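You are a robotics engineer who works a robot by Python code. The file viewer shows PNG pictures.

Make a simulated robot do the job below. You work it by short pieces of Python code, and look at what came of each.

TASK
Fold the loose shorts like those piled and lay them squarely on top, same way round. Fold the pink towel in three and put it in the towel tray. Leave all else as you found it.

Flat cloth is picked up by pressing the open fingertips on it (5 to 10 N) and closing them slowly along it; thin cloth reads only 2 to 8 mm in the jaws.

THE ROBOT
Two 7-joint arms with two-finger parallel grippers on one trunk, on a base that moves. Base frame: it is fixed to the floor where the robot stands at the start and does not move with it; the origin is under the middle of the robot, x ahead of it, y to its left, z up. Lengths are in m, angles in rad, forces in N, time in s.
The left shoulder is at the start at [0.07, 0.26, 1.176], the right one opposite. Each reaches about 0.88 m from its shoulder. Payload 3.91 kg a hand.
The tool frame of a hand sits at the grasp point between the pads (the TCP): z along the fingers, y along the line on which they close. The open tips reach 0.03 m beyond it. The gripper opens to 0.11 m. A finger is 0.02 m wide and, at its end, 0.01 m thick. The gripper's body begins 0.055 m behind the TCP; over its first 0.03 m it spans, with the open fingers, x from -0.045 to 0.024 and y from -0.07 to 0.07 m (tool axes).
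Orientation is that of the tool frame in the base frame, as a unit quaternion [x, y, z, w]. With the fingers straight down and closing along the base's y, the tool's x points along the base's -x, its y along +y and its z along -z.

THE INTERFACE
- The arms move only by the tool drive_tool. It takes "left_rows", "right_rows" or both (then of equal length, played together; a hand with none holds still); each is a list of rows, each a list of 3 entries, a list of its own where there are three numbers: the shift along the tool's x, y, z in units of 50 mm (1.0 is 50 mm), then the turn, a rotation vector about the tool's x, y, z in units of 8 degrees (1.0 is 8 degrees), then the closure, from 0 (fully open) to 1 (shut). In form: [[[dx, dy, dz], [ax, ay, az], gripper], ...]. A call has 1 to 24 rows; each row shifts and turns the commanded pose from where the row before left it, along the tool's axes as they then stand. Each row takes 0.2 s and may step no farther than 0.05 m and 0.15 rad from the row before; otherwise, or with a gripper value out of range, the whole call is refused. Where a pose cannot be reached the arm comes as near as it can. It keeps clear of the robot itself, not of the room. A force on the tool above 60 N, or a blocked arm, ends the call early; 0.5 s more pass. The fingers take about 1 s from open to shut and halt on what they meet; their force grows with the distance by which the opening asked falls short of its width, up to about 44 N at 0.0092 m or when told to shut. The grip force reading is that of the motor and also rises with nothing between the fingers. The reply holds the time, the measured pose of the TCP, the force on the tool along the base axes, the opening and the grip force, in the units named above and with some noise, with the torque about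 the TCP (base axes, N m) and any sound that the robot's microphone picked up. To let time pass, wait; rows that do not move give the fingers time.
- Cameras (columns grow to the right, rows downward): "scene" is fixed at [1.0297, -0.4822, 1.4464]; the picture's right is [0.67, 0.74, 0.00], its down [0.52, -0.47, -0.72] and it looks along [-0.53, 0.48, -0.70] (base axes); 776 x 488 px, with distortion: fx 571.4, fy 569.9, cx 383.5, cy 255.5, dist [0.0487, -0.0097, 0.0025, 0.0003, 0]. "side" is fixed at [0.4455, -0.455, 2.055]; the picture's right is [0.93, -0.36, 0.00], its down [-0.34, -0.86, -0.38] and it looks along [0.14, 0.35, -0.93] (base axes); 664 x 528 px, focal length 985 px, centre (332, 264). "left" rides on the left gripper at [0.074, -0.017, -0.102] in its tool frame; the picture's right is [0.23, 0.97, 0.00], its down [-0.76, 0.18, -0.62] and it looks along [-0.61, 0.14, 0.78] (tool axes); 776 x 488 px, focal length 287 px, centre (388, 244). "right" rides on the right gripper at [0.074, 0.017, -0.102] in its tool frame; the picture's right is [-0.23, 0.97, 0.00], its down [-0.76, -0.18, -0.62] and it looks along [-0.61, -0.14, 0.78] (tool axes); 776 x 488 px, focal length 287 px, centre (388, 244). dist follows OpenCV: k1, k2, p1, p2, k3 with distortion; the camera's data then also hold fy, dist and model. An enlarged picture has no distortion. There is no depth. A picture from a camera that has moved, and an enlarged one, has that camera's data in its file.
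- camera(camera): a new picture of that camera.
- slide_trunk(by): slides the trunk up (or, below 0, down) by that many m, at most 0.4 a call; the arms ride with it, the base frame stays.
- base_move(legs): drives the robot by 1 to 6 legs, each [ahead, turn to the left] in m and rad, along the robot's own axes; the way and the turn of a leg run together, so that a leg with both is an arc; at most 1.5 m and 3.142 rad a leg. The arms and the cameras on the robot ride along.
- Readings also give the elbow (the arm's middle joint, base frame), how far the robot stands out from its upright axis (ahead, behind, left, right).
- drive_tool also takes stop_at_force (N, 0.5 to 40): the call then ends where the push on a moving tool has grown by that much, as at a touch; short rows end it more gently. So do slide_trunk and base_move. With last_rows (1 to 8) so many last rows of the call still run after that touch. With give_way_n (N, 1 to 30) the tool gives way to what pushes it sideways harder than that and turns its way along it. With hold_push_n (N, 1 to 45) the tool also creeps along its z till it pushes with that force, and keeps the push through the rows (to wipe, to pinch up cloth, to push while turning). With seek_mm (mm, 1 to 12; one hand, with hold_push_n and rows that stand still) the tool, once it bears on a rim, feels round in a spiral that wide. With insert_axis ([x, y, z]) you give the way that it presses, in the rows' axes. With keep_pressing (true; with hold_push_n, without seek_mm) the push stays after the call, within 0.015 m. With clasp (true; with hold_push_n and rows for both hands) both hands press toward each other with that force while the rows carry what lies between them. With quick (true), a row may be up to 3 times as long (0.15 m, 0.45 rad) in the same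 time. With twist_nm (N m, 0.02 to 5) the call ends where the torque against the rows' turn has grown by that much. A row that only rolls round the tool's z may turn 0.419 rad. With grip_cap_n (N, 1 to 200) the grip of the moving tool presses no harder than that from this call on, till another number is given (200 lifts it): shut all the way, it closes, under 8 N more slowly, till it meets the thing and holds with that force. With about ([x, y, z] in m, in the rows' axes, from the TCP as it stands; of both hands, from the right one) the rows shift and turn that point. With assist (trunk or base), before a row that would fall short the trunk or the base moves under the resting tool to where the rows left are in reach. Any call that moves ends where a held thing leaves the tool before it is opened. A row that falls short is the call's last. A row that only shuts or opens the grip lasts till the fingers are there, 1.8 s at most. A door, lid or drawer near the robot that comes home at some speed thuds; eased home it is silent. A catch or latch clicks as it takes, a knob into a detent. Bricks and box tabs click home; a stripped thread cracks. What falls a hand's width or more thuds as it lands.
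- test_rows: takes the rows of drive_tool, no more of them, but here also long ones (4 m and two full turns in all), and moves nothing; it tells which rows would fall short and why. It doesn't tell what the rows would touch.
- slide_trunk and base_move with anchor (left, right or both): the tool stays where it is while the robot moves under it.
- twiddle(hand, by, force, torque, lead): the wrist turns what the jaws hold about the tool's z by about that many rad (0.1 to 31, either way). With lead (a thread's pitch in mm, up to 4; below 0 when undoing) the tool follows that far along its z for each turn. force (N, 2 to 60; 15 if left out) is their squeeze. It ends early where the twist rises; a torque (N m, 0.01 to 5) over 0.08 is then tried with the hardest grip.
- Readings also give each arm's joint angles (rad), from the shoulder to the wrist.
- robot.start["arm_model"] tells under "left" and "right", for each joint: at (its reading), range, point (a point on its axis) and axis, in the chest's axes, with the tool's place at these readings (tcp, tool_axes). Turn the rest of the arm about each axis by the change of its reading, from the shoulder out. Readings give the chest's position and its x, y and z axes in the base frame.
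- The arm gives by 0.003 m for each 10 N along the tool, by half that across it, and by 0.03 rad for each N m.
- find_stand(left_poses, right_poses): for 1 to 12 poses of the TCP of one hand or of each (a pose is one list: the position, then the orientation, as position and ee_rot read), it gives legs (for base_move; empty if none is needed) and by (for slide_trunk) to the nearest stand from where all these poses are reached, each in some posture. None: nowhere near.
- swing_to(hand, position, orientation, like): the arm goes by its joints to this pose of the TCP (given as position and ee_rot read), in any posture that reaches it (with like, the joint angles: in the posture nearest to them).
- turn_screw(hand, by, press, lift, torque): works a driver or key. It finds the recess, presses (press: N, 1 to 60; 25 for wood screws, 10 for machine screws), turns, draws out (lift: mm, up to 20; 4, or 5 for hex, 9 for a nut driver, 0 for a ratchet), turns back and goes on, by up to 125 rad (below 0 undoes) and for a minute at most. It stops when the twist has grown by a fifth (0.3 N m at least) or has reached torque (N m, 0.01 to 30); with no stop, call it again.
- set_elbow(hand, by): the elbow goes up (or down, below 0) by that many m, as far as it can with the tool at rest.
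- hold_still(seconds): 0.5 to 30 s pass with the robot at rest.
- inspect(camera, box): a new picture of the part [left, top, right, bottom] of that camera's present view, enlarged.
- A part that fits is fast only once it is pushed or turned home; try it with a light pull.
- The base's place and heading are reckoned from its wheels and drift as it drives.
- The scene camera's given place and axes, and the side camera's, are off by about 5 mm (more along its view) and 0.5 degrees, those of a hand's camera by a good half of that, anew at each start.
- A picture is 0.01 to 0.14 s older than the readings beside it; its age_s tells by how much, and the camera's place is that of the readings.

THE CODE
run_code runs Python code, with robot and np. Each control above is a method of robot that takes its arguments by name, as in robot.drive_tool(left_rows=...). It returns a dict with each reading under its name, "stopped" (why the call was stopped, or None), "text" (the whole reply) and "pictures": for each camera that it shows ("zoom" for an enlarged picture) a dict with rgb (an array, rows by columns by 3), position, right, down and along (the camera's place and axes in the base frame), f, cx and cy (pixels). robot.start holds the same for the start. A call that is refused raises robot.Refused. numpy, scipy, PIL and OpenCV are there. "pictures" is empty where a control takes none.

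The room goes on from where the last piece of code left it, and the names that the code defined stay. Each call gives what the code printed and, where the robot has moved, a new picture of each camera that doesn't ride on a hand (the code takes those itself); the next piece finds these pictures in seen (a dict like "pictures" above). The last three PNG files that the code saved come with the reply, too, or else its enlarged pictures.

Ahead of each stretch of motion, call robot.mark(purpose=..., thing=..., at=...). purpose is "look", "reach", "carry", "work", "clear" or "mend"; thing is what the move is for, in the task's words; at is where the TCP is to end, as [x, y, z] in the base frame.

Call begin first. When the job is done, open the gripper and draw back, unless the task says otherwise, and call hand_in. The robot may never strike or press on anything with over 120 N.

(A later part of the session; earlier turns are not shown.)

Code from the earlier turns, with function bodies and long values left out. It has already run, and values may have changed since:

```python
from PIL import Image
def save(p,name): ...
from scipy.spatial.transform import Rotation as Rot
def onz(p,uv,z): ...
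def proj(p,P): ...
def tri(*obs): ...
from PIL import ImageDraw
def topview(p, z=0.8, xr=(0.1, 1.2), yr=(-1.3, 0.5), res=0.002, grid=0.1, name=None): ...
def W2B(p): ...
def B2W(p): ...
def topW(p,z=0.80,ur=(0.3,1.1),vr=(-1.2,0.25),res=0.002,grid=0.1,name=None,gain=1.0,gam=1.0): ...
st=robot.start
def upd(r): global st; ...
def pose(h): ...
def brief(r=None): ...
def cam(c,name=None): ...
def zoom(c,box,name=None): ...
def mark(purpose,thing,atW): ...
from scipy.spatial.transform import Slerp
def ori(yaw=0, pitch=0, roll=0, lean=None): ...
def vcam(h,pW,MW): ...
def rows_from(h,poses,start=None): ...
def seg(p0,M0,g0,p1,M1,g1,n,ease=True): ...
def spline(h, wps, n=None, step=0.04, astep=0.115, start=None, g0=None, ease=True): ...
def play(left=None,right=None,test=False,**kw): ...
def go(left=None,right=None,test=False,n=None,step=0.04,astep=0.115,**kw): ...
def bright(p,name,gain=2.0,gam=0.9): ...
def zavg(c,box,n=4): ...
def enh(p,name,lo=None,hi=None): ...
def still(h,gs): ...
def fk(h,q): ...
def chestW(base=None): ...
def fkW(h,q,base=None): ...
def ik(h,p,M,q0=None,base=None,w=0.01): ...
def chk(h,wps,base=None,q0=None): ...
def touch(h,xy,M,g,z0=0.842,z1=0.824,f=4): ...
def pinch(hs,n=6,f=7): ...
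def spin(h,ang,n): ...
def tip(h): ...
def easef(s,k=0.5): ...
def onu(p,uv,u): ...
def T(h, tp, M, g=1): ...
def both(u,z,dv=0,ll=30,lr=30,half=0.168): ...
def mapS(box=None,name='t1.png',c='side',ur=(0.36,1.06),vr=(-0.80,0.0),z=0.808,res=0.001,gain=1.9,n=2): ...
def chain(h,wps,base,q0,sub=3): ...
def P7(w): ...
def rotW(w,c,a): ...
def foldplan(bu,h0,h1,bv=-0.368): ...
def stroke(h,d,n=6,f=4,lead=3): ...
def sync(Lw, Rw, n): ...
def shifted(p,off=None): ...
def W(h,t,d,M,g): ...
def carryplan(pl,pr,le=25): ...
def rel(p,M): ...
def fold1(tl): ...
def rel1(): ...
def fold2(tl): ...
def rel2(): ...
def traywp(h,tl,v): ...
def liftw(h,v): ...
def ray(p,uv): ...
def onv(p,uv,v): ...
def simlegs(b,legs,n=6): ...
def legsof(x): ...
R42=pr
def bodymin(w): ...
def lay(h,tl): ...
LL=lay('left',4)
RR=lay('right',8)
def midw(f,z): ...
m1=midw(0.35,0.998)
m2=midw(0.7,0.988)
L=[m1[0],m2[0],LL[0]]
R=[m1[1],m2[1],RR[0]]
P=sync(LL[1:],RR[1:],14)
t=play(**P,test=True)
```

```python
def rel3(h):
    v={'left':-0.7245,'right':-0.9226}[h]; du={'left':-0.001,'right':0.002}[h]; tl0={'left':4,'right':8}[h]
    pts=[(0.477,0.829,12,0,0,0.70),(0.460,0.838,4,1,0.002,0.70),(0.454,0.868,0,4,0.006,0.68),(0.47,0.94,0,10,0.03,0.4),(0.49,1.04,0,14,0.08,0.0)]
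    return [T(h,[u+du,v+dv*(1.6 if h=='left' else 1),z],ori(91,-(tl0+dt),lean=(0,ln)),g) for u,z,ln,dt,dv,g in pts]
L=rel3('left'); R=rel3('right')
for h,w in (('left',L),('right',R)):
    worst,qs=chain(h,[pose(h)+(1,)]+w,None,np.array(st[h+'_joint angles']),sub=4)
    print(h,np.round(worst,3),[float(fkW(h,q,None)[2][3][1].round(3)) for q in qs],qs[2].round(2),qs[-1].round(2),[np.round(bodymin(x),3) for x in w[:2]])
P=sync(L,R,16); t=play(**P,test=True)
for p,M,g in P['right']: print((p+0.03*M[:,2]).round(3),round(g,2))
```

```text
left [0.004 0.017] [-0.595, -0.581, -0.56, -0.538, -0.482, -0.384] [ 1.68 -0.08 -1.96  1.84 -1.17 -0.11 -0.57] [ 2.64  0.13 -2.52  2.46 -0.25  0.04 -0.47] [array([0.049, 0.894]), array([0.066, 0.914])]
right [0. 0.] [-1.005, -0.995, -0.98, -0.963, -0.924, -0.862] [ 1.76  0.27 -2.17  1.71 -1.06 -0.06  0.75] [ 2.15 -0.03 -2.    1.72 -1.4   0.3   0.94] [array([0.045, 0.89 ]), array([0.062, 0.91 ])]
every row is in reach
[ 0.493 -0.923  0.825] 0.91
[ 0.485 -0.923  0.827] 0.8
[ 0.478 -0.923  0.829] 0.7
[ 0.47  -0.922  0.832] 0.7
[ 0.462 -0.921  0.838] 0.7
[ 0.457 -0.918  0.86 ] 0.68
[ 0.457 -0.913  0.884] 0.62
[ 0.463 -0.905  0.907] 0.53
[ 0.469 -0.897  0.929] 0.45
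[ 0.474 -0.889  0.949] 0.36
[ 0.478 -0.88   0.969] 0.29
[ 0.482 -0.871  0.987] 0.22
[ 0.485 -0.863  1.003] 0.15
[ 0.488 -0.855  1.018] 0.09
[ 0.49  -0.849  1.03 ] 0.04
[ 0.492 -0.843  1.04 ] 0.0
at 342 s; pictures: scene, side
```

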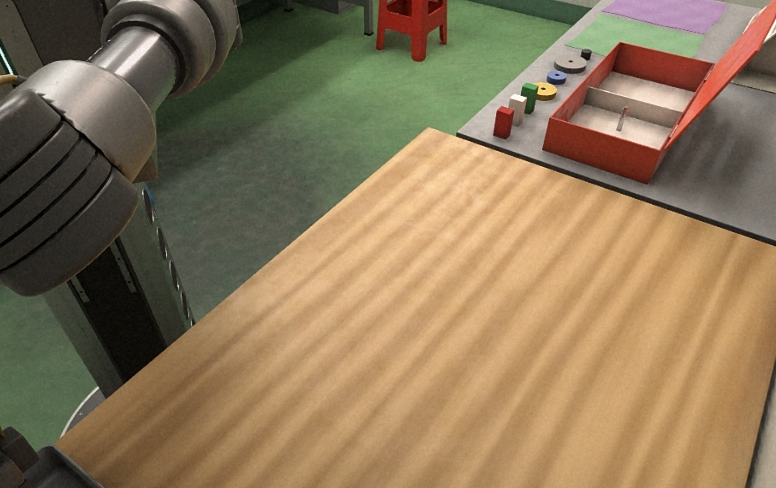

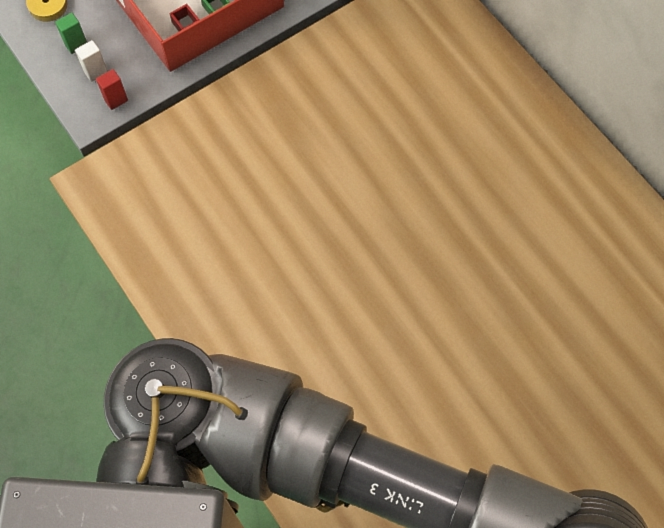

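```python
def rel3(h):
    v={'left':-0.7245,'right':-0.9226}[h]; du={'left':-0.001,'right':0.002}[h]; tl0={'left':4,'right':8}[h]
    pts=[(0.477,0.829,12,0,0,0.70),(0.460,0.838,4,1,0.002,0.70),(0.455,0.868,0,3,0.005,0.68),(0.485,0.94,0,7,0.025,0.4),(0.55,1.03,0,11,0.06,0.0)]
    return [T(h,[u+du,v+dv*(1.3 if h=='left' else 1),z],ori(91,-(tl0+dt),lean=(0,ln)),g) for u,z,ln,dt,dv,g in pts]
L=rel3('left'); R=rel3('right')
for h,w in (('left',L),('right',R)):
    worst,qs=chain(h,[pose(h)+(1,)]+w,None,np.array(st[h+'_joint angles']),sub=4); print(h,np.round(worst,3),qs[-1].round(2))
P=sync(L,R,19); t=play(**P,test=True)
for h in P:
    p,M=pose(h); P[h]=[(p,M,0.74)]+[(a,b,min(g,0.72)) for a,b,g in P[h]]
if 'every row' in t['text']:
    mark('clear','pink towel',R[-1][0])
    r=play(**P); brief(); print(tip('left'),tip('right'), B2W(st['right_elbow']))
    pl=cam('left','l.png'); pr=cam('right','r.png'); bright(pr,'r.png',1.4)
    a=topW(pr,0.82,(0.38,0.70),(-1.05,-0.6),res=0.0007,grid=0.05,gain=1.5)
    c=topW(pl,0.82,(0.38,0.70),(-1.05,-0.6),res=0.0007,grid=0.05,gain=1.2)
    I=Image.new('RGB',(a.width*2,a.height))
    for i,x in enumerate((c,a)): I.paste(x,(i*x.width,0))
    I.save('top.png')
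```

```text
left [0. 0.] [ 2.03  0.43 -1.74  2.19 -1.18  0.15 -0.66]
right [0. 0.] [ 2.08 -0.11 -2.08  1.38 -1.36  0.36  0.7 ]
every row is in reach
t 346.4 stopped None
left W [ 0.5464 -0.6398  1.06  ] z [ 0.02 -0.26 -0.97] y [-1.   -0.02 -0.01] w 0.11 gf 0.0 F [-0.1 -0.1  0. ] q [2.044, 0.421, -1.756, 2.197, -1.168, 0.145, -0.648]
right W [ 0.5503 -0.8528  1.0582] z [ 0.02 -0.33 -0.94] y [-1.   -0.02 -0.01] w 0.11 gf 0.1 F [-0.3  0.4  0.2] q [2.14, -0.129, -2.182, 1.429, -1.237, 0.419, 0.764]
base W [ 0.1301 -0.447 ] -0.657 chest z 1.1996
[ 0.5469 -0.6475  1.031 ] [ 0.5507 -0.8626  1.0299] [ 0.326  -0.8348  1.385 ]
at 346 s; pictures: scene, side, l.png, r.png, top.png
```

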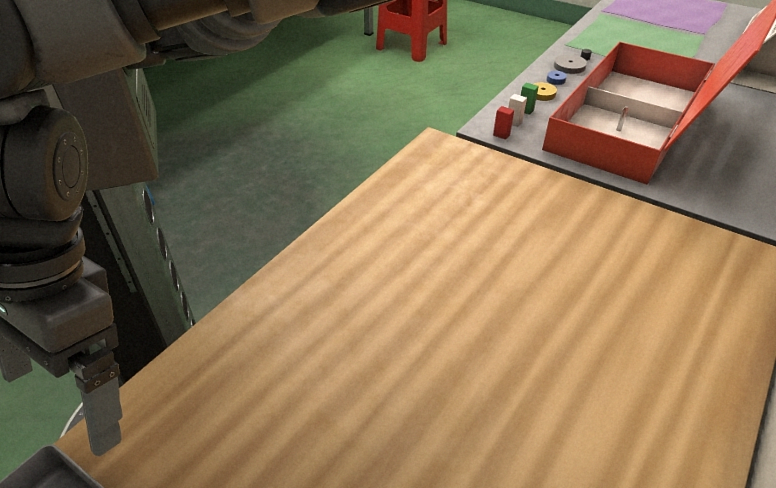

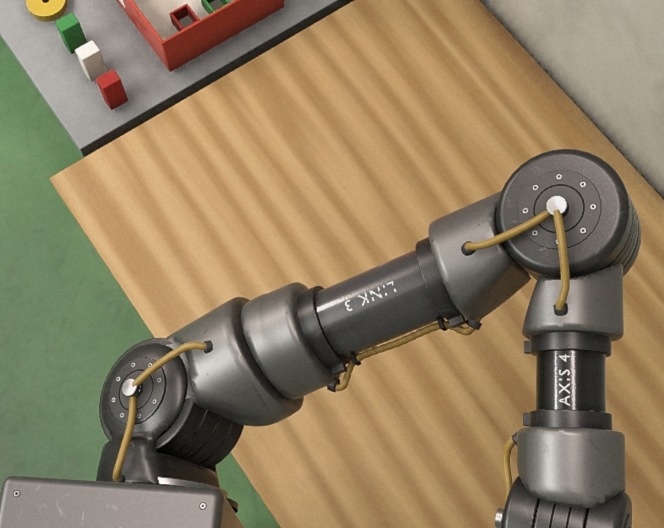

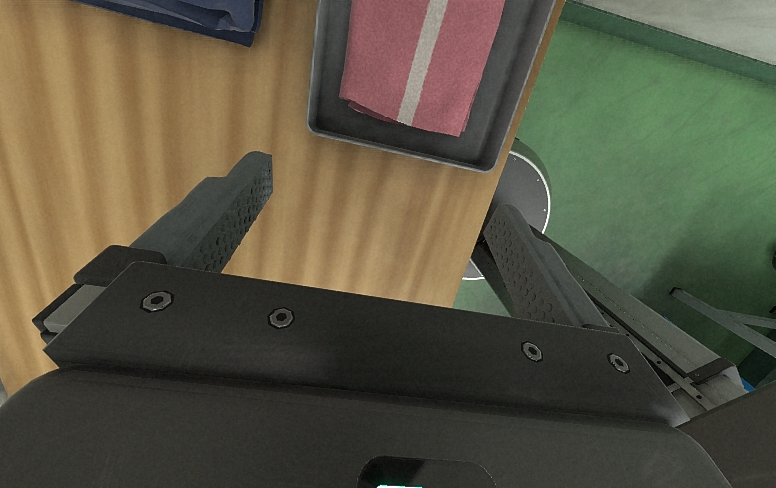

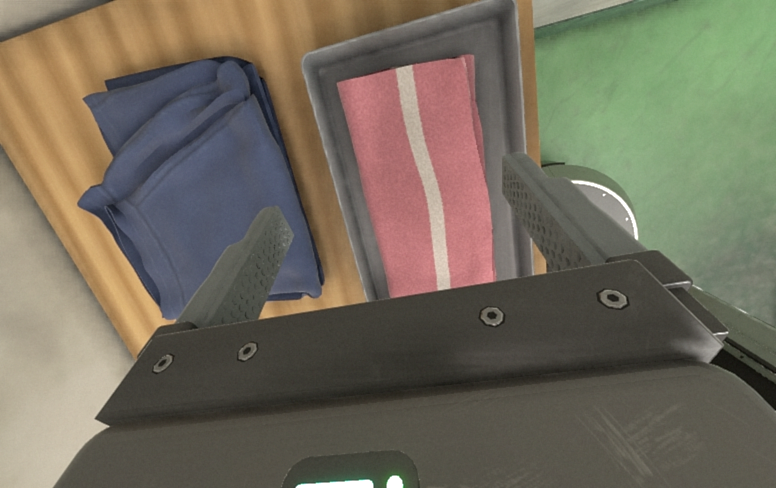

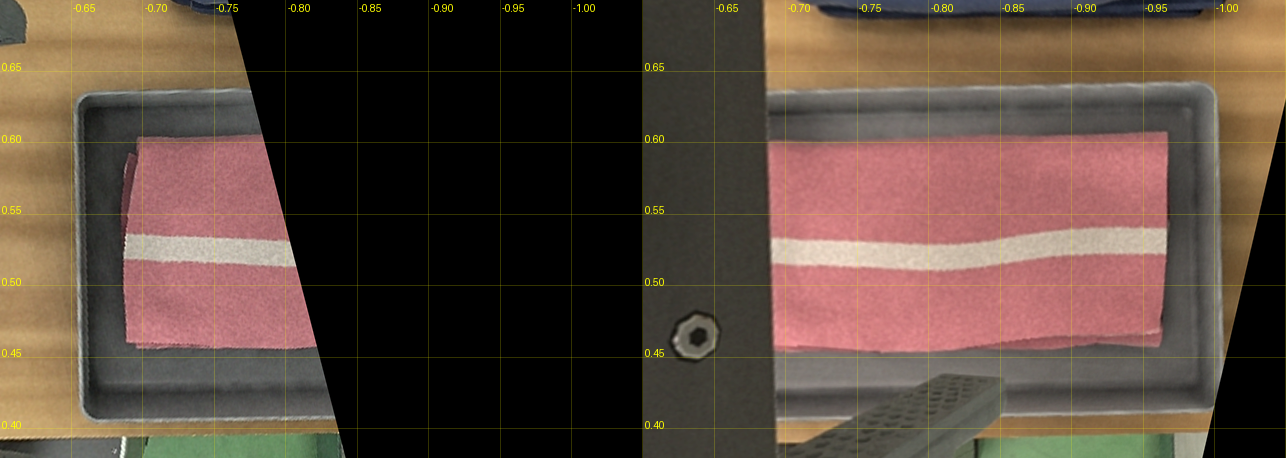

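```python
z=zavg('right',[60,30,350,340],4); bright(z,'z.png',2.0)
a=topW(pr,0.86,(0.62,1.02),(-1.1,-0.65),res=0.0007,grid=0.05,gain=2.2); a.save('top.png')
s0=robot.start['pictures']['scene']['rgb']; s1=cam('scene')['rgb']
I=Image.new('RGB',(776*2,488)); I.paste(Image.fromarray(np.asarray(s0).astype(np.uint8)),(0,0)); I.paste(Image.fromarray(np.asarray(s1).astype(np.uint8)),(776,0)); I.save('s.png')
```

```text
at 346 s; pictures: z.png, top.png, s.png
```

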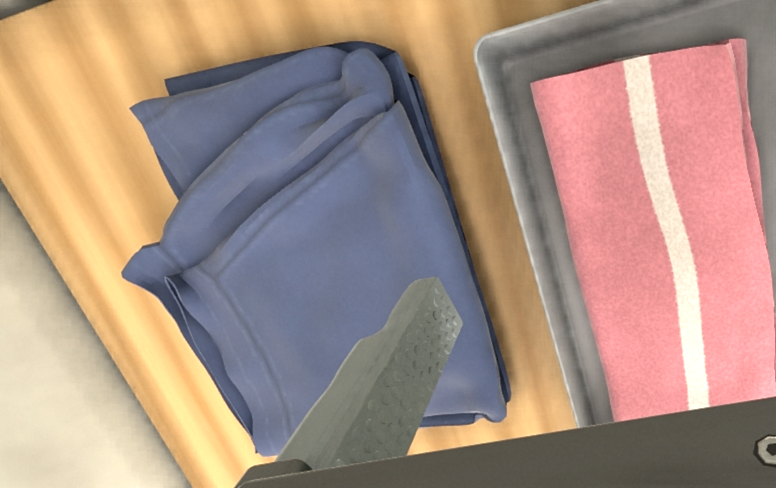

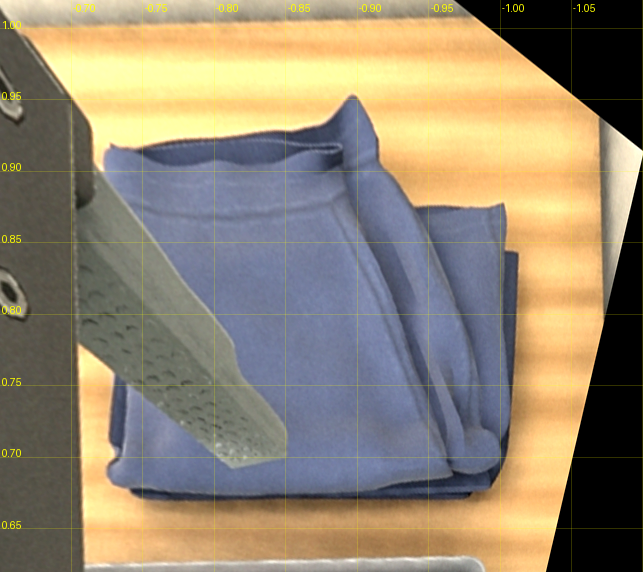

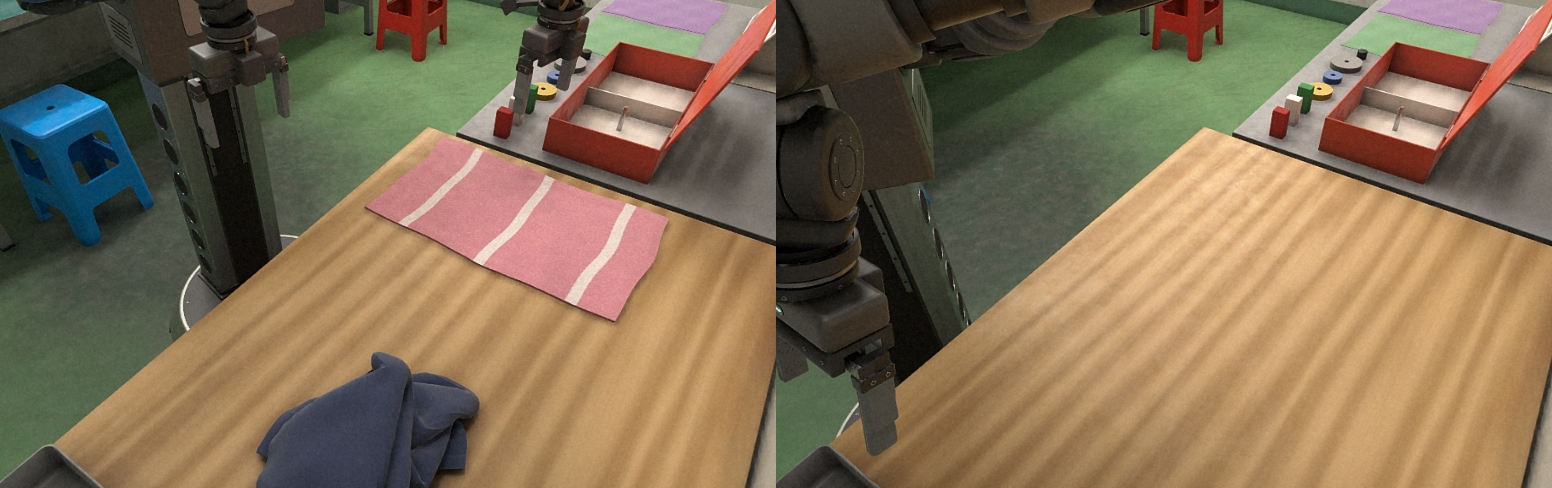

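```python
ims=[]
for k,zz in (('L2',0.86),('R13',0.86),('R16',0.86),('R21',0.86)):
    x=topW(globals()[k],zz,(0.62,1.02),(-1.1,-0.65),res=0.001,grid=0.05,gain=2.0); ImageDraw.Draw(x).text((40,20),k); ims.append(x)
x=topW(pr,0.885,(0.62,1.02),(-1.1,-0.65),res=0.001,grid=0.05,gain=2.2); ImageDraw.Draw(x).text((40,20),'now'); ims.append(x)
x=topW(R42,0.885,(0.62,1.02),(-1.1,-0.65),res=0.001,grid=0.05,gain=2.2); ImageDraw.Draw(x).text((40,20),'now2'); ims.append(x)
w,h=ims[0].size; I=Image.new('RGB',(w*3,h*2))
for i,x in enumerate(ims): I.paste(x,((i%3)*w,(i//3)*h))
I.save('top.png')
```

```text
at 346 s; pictures: top.png
```

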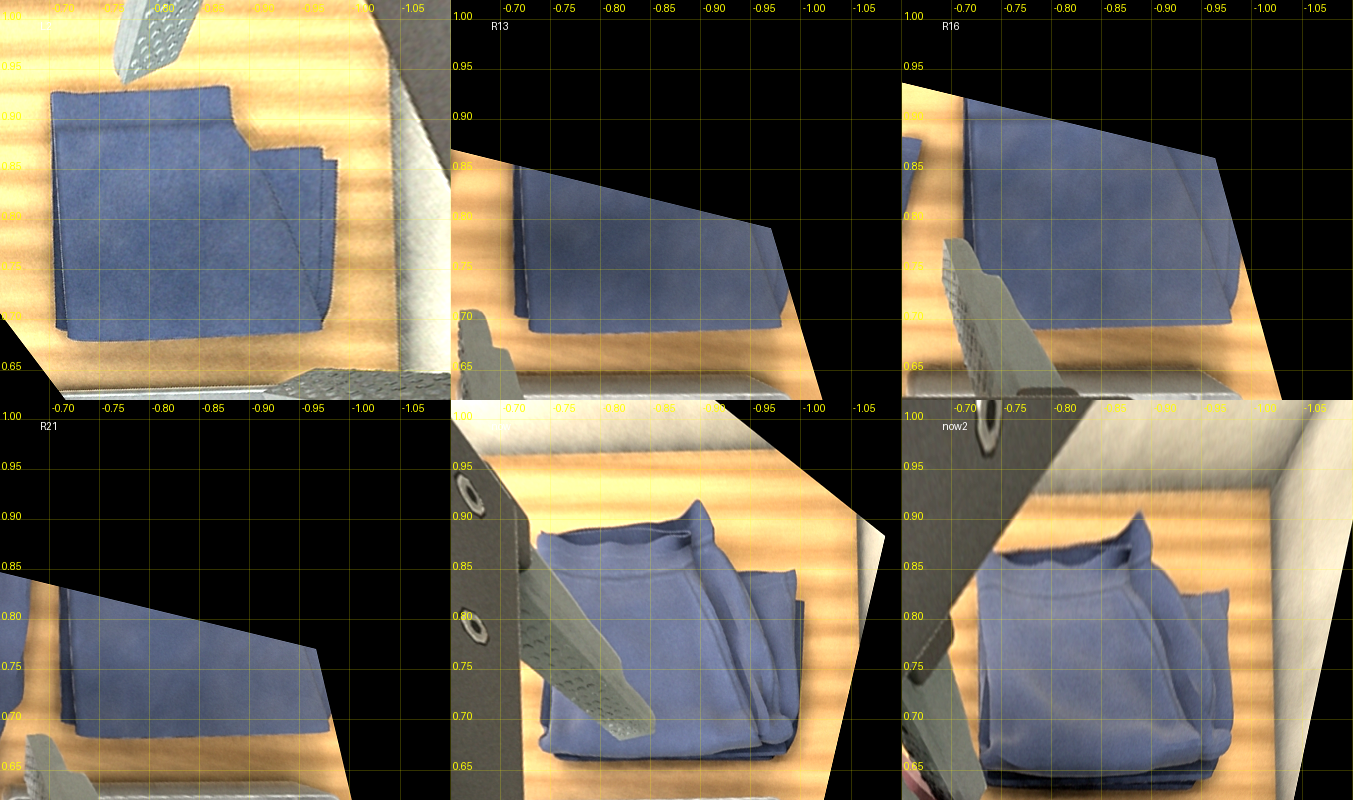

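Request:
hand_in()

```text
Handed in.
```

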